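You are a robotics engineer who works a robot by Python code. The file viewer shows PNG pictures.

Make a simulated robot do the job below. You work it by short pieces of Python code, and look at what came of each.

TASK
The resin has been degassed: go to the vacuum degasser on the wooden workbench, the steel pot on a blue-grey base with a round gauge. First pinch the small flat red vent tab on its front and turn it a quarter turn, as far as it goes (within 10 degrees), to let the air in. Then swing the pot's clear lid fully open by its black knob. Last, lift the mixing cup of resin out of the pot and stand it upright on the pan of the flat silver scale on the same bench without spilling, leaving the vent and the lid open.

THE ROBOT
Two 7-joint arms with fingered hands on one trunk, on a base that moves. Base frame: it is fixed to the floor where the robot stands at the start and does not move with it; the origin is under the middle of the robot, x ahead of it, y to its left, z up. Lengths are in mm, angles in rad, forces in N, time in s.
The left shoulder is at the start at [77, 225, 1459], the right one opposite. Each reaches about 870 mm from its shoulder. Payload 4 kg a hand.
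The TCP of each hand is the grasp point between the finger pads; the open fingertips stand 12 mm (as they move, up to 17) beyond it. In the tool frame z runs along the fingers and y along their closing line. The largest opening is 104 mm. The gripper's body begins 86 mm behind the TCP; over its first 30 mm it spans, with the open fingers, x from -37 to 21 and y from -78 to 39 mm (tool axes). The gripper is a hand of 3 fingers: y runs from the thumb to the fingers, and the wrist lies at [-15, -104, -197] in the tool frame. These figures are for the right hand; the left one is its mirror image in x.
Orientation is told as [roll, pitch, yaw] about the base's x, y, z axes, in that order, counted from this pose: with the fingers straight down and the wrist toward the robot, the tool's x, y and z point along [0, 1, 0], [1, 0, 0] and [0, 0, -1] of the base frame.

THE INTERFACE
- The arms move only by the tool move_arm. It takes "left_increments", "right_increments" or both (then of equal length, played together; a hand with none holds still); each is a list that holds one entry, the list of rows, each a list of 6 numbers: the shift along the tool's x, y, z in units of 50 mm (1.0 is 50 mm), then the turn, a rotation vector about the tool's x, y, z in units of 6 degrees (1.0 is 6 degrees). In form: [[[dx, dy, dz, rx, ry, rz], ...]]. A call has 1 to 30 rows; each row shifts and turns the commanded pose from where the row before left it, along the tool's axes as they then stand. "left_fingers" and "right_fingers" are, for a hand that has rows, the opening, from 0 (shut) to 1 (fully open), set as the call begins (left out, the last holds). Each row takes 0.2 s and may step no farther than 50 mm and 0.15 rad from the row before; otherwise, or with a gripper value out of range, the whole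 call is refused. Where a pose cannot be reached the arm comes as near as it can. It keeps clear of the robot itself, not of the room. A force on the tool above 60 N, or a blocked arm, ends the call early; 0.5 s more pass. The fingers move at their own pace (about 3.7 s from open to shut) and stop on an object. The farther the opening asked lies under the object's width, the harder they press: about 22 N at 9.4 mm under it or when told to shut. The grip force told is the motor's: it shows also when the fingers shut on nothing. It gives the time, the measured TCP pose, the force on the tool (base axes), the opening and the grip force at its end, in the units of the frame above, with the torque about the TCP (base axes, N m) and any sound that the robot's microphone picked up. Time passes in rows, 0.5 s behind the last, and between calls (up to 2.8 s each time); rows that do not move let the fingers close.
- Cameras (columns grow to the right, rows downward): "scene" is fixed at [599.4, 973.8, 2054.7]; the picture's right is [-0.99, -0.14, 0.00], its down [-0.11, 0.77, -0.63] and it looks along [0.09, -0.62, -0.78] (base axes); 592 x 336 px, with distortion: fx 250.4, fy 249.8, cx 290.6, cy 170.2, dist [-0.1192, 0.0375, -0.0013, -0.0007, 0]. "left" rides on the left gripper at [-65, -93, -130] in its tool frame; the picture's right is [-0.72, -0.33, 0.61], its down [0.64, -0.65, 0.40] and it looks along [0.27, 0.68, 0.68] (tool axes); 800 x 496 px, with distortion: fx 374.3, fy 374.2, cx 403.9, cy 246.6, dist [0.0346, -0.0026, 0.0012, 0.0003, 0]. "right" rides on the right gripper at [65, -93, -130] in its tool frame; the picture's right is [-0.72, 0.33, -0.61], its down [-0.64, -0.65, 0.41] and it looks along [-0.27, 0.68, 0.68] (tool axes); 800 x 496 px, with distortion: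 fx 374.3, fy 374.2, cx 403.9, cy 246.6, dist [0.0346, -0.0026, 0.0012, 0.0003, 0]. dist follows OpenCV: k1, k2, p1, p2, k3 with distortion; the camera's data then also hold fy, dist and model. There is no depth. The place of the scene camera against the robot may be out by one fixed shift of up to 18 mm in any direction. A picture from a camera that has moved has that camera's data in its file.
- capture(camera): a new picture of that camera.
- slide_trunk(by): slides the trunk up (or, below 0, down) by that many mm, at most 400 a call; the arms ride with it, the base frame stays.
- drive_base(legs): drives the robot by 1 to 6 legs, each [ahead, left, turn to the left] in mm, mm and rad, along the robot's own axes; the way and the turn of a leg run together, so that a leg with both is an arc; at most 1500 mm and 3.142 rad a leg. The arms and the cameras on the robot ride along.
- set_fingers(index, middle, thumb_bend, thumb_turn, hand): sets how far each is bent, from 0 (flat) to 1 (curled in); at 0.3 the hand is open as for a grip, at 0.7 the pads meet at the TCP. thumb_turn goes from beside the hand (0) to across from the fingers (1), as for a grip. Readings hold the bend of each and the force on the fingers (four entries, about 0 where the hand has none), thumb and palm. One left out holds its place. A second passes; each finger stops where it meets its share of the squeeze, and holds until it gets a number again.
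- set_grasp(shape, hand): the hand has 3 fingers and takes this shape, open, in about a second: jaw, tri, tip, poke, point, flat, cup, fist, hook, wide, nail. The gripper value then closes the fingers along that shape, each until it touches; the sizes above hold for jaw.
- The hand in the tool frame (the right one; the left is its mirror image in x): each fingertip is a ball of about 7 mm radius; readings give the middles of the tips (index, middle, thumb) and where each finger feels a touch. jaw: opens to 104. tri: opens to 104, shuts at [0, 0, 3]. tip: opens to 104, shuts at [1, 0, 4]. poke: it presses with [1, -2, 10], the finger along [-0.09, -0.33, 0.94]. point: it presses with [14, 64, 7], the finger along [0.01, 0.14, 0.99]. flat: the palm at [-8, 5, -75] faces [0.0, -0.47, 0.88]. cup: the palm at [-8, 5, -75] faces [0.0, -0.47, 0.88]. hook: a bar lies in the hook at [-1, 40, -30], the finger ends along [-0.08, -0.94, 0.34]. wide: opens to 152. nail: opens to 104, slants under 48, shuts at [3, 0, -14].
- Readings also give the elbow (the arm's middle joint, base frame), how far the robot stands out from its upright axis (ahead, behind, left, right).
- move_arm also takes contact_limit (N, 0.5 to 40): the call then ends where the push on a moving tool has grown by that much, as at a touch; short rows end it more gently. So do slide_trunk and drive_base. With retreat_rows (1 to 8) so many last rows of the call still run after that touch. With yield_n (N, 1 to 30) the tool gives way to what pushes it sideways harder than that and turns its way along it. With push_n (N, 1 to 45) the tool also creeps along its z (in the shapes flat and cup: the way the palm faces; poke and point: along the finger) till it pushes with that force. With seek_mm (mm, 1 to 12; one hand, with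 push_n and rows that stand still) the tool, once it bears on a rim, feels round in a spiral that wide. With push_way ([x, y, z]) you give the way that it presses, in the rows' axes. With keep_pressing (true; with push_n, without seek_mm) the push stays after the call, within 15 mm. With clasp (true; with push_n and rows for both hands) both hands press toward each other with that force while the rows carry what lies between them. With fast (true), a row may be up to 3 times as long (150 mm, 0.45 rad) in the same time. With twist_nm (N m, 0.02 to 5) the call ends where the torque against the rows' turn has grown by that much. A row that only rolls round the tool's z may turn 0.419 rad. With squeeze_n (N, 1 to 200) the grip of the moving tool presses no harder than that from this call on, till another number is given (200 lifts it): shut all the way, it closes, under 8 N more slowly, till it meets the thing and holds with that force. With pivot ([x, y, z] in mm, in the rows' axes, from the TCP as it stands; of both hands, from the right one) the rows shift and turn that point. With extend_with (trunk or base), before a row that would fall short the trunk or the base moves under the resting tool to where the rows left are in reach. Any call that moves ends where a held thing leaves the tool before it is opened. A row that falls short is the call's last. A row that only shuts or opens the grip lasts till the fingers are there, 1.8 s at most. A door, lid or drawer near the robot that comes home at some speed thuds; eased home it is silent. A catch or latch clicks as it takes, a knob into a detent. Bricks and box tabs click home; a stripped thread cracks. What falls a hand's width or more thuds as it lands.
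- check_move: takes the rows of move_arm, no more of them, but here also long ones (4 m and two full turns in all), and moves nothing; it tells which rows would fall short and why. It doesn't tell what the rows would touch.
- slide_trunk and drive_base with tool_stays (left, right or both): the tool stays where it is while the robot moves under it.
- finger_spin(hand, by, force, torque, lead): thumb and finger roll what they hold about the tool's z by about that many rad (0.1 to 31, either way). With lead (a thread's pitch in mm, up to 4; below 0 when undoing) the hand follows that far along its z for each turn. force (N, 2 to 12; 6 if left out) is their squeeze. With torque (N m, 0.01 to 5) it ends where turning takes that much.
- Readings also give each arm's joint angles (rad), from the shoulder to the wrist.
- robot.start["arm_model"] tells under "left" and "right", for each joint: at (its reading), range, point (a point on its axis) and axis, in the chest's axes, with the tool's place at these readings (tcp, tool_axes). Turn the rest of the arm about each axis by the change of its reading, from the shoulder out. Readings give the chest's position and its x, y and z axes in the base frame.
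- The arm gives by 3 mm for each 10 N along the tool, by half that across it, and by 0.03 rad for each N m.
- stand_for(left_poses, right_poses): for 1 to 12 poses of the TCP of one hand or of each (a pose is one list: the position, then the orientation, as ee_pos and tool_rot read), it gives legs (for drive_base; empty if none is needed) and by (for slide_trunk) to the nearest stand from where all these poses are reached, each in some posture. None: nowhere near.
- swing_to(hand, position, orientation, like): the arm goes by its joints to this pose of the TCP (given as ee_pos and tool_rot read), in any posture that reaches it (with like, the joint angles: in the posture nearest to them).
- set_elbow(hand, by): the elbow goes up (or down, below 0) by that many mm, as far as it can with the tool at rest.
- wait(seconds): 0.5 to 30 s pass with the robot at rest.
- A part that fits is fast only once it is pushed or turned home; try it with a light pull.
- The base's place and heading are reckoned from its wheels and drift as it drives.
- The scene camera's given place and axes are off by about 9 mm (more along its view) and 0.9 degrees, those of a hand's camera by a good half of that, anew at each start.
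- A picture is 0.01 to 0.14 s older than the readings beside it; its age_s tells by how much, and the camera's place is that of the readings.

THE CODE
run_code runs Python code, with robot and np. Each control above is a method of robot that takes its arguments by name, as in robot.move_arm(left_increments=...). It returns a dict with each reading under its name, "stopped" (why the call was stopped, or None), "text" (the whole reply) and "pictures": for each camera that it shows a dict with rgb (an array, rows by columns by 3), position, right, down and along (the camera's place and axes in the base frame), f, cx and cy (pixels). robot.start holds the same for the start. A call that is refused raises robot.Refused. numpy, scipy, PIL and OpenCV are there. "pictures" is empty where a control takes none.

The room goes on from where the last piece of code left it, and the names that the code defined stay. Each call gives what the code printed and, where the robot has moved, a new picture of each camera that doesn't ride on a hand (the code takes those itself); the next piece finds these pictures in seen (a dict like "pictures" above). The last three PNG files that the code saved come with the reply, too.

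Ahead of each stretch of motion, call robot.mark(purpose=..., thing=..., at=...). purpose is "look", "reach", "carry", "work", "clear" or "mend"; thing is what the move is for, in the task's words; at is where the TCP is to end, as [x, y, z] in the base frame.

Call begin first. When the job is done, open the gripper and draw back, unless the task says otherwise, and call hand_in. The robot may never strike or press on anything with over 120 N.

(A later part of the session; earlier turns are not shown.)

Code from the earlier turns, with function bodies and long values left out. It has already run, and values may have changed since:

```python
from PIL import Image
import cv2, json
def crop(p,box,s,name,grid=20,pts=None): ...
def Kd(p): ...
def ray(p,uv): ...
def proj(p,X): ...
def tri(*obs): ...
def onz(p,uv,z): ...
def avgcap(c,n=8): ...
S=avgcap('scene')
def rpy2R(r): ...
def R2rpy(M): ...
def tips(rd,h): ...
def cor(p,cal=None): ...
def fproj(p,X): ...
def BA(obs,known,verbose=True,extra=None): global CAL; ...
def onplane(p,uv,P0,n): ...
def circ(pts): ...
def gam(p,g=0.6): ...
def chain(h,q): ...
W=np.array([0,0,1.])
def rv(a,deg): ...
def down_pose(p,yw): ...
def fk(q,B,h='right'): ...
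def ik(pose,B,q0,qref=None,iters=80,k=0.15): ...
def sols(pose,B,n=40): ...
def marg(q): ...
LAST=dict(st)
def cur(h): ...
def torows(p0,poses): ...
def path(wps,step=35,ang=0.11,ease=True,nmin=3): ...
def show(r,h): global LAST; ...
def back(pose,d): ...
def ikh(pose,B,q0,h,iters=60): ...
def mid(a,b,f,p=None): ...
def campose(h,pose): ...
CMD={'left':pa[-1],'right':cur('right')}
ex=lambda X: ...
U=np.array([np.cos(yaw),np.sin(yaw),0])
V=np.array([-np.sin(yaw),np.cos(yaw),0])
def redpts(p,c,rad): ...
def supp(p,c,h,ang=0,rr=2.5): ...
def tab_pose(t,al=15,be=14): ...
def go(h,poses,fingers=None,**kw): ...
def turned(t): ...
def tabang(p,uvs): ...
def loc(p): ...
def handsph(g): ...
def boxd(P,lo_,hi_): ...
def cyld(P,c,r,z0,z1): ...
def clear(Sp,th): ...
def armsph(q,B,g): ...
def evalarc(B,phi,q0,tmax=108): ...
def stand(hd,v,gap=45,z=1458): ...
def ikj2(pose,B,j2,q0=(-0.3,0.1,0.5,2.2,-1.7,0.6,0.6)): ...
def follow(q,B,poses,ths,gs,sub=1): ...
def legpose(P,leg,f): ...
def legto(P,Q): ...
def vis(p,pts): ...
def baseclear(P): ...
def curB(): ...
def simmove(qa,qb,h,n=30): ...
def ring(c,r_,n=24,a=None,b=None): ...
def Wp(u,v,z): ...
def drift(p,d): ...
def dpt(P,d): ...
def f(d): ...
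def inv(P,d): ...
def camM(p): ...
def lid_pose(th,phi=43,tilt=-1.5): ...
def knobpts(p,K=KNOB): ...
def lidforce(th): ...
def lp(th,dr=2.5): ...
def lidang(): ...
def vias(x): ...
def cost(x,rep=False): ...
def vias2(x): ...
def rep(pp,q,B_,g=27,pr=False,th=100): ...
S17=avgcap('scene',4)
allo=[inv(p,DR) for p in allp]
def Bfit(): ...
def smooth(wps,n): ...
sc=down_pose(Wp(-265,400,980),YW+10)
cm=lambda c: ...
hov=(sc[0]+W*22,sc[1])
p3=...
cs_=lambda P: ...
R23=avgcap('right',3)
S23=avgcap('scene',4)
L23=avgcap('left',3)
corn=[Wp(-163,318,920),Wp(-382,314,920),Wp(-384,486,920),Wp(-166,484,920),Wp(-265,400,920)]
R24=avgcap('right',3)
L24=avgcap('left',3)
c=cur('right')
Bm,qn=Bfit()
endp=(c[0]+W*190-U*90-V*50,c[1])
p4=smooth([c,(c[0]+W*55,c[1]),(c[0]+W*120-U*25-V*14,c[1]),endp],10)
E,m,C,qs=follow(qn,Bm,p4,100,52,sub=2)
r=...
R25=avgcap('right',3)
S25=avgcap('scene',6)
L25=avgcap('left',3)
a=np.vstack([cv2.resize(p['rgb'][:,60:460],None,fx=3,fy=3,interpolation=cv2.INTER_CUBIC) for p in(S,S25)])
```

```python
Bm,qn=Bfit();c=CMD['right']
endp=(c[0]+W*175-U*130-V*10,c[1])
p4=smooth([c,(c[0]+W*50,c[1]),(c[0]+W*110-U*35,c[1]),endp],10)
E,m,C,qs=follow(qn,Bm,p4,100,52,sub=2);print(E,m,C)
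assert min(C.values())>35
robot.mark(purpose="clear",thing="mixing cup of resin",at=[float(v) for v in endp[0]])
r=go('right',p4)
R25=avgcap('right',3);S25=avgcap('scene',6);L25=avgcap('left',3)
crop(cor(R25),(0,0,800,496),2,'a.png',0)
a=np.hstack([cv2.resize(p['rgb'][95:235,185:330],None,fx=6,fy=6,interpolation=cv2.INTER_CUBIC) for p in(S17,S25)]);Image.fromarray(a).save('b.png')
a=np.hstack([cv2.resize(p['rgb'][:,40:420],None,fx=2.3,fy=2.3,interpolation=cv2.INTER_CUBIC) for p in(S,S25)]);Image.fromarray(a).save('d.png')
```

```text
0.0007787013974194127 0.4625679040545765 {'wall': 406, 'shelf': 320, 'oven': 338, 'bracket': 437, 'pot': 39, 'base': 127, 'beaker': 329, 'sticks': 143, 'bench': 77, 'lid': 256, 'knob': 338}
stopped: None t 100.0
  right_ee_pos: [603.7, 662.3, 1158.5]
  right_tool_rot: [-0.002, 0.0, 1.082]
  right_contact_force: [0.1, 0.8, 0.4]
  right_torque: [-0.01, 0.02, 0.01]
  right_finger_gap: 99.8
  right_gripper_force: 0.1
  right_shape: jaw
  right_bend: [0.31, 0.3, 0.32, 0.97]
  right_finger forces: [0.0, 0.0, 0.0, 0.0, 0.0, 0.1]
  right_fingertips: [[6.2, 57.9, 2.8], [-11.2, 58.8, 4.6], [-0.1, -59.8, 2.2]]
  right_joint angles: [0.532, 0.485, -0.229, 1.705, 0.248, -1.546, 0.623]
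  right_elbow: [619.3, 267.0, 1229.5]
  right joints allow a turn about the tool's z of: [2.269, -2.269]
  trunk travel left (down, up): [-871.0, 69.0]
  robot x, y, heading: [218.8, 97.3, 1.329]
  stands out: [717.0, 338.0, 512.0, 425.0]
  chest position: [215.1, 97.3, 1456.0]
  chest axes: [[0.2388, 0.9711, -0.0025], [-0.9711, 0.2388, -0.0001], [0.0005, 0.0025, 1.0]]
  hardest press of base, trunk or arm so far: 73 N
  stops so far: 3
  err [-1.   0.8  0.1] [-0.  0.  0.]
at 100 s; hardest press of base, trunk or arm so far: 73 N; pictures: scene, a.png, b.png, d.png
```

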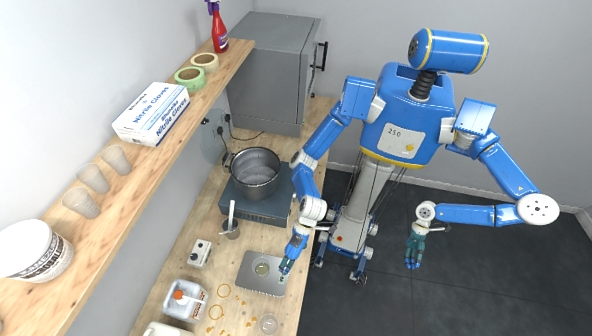

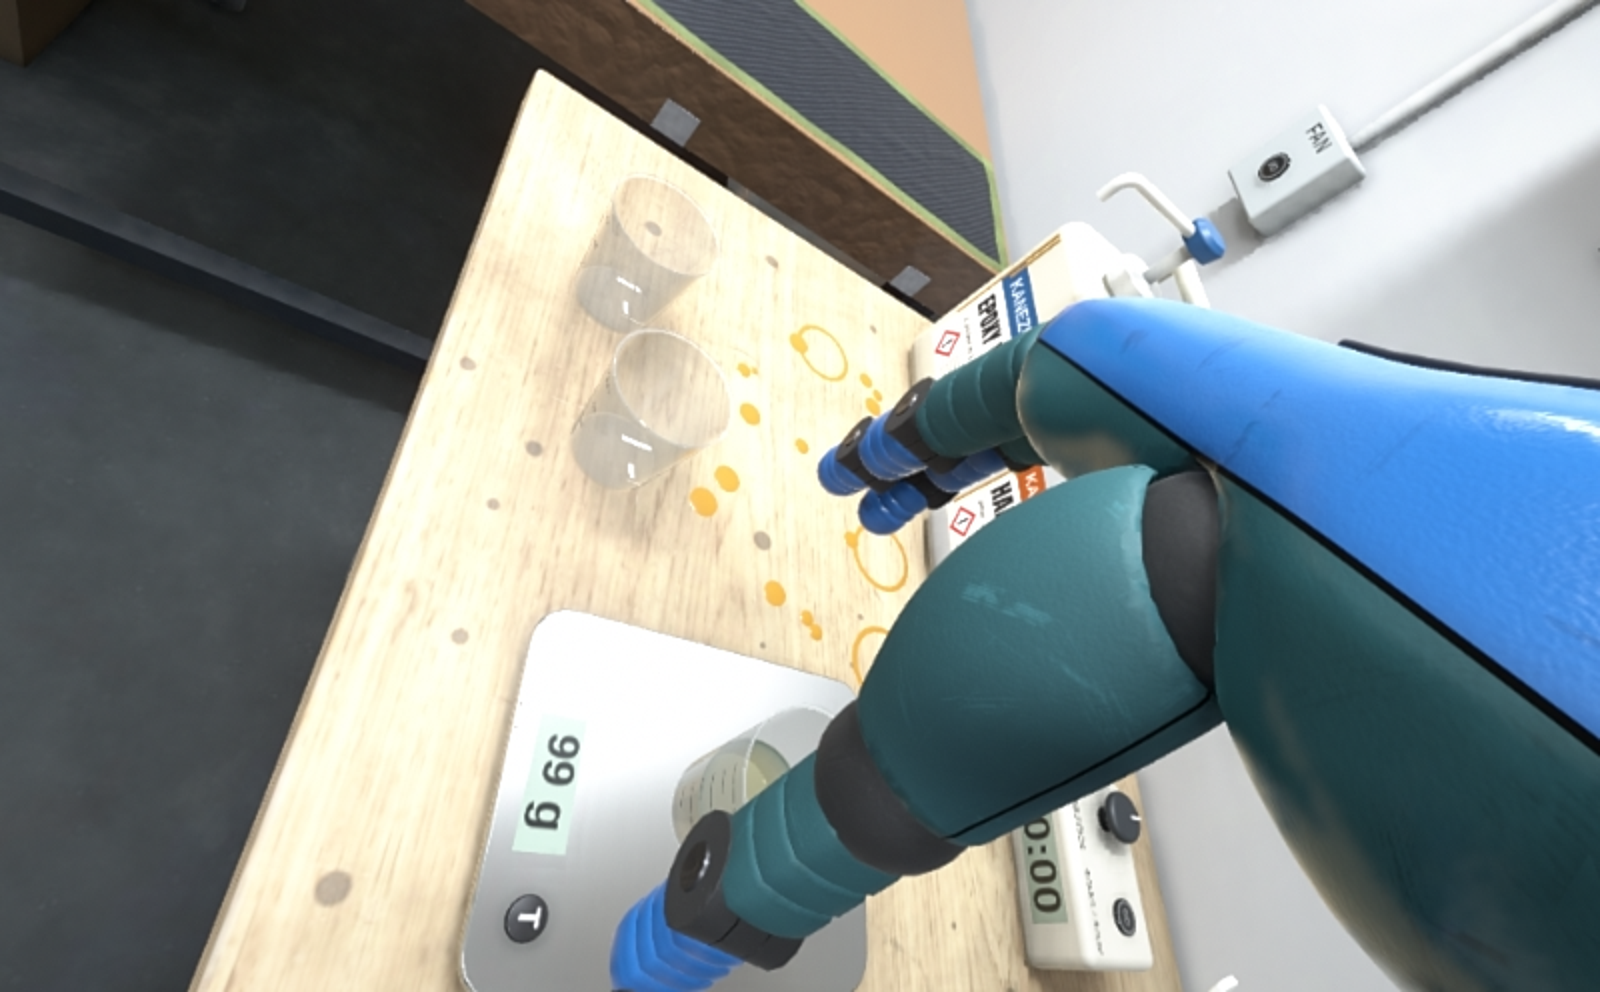

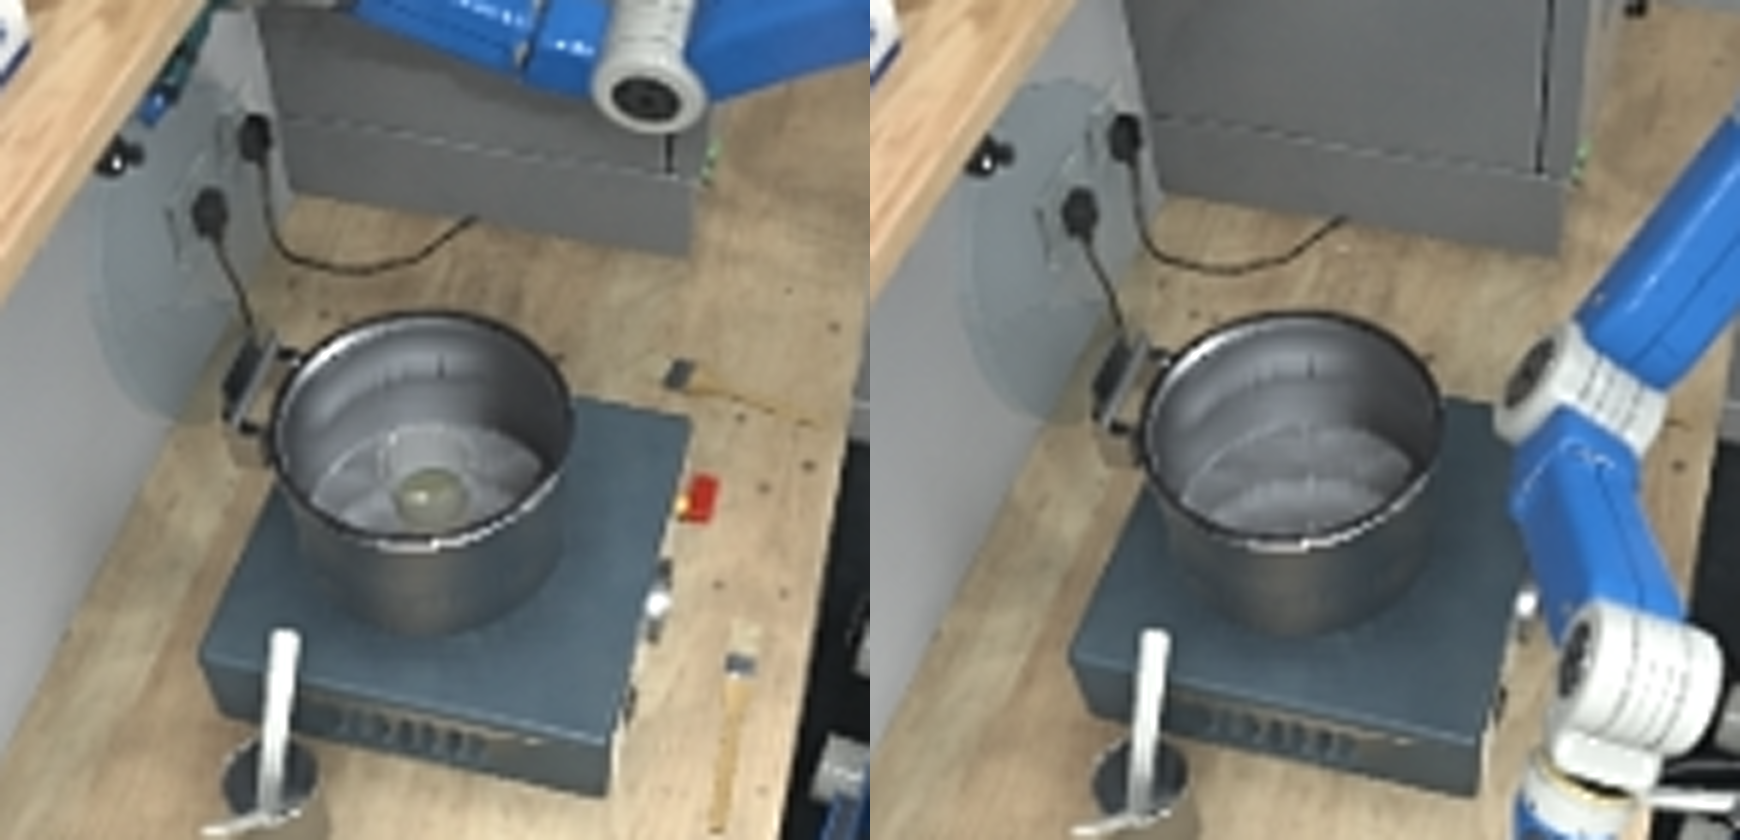

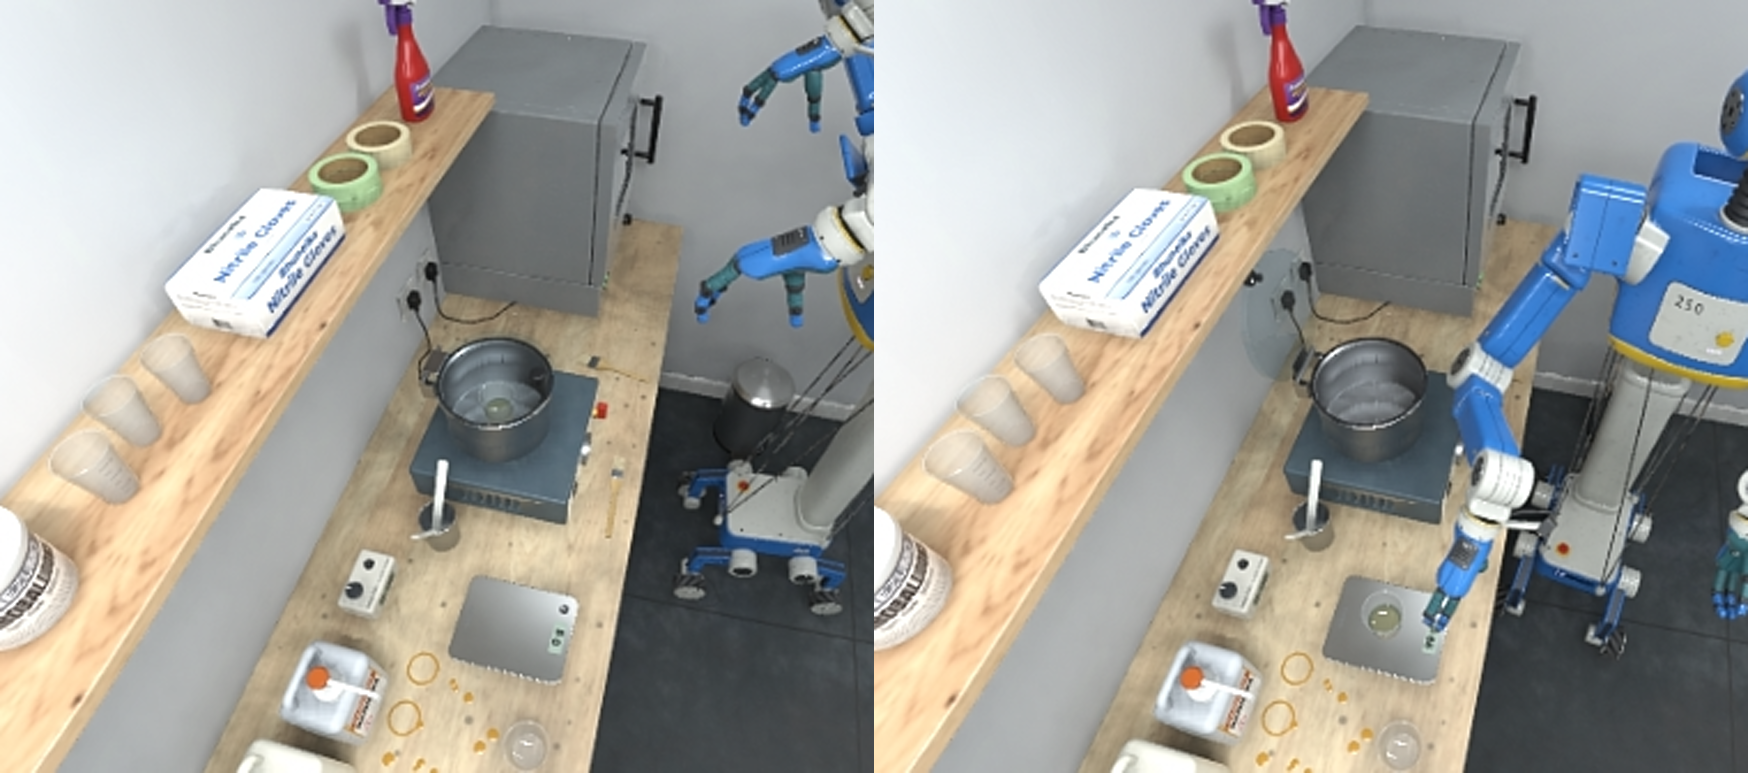

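Request:
hand_in()

```text
Handed in.
```

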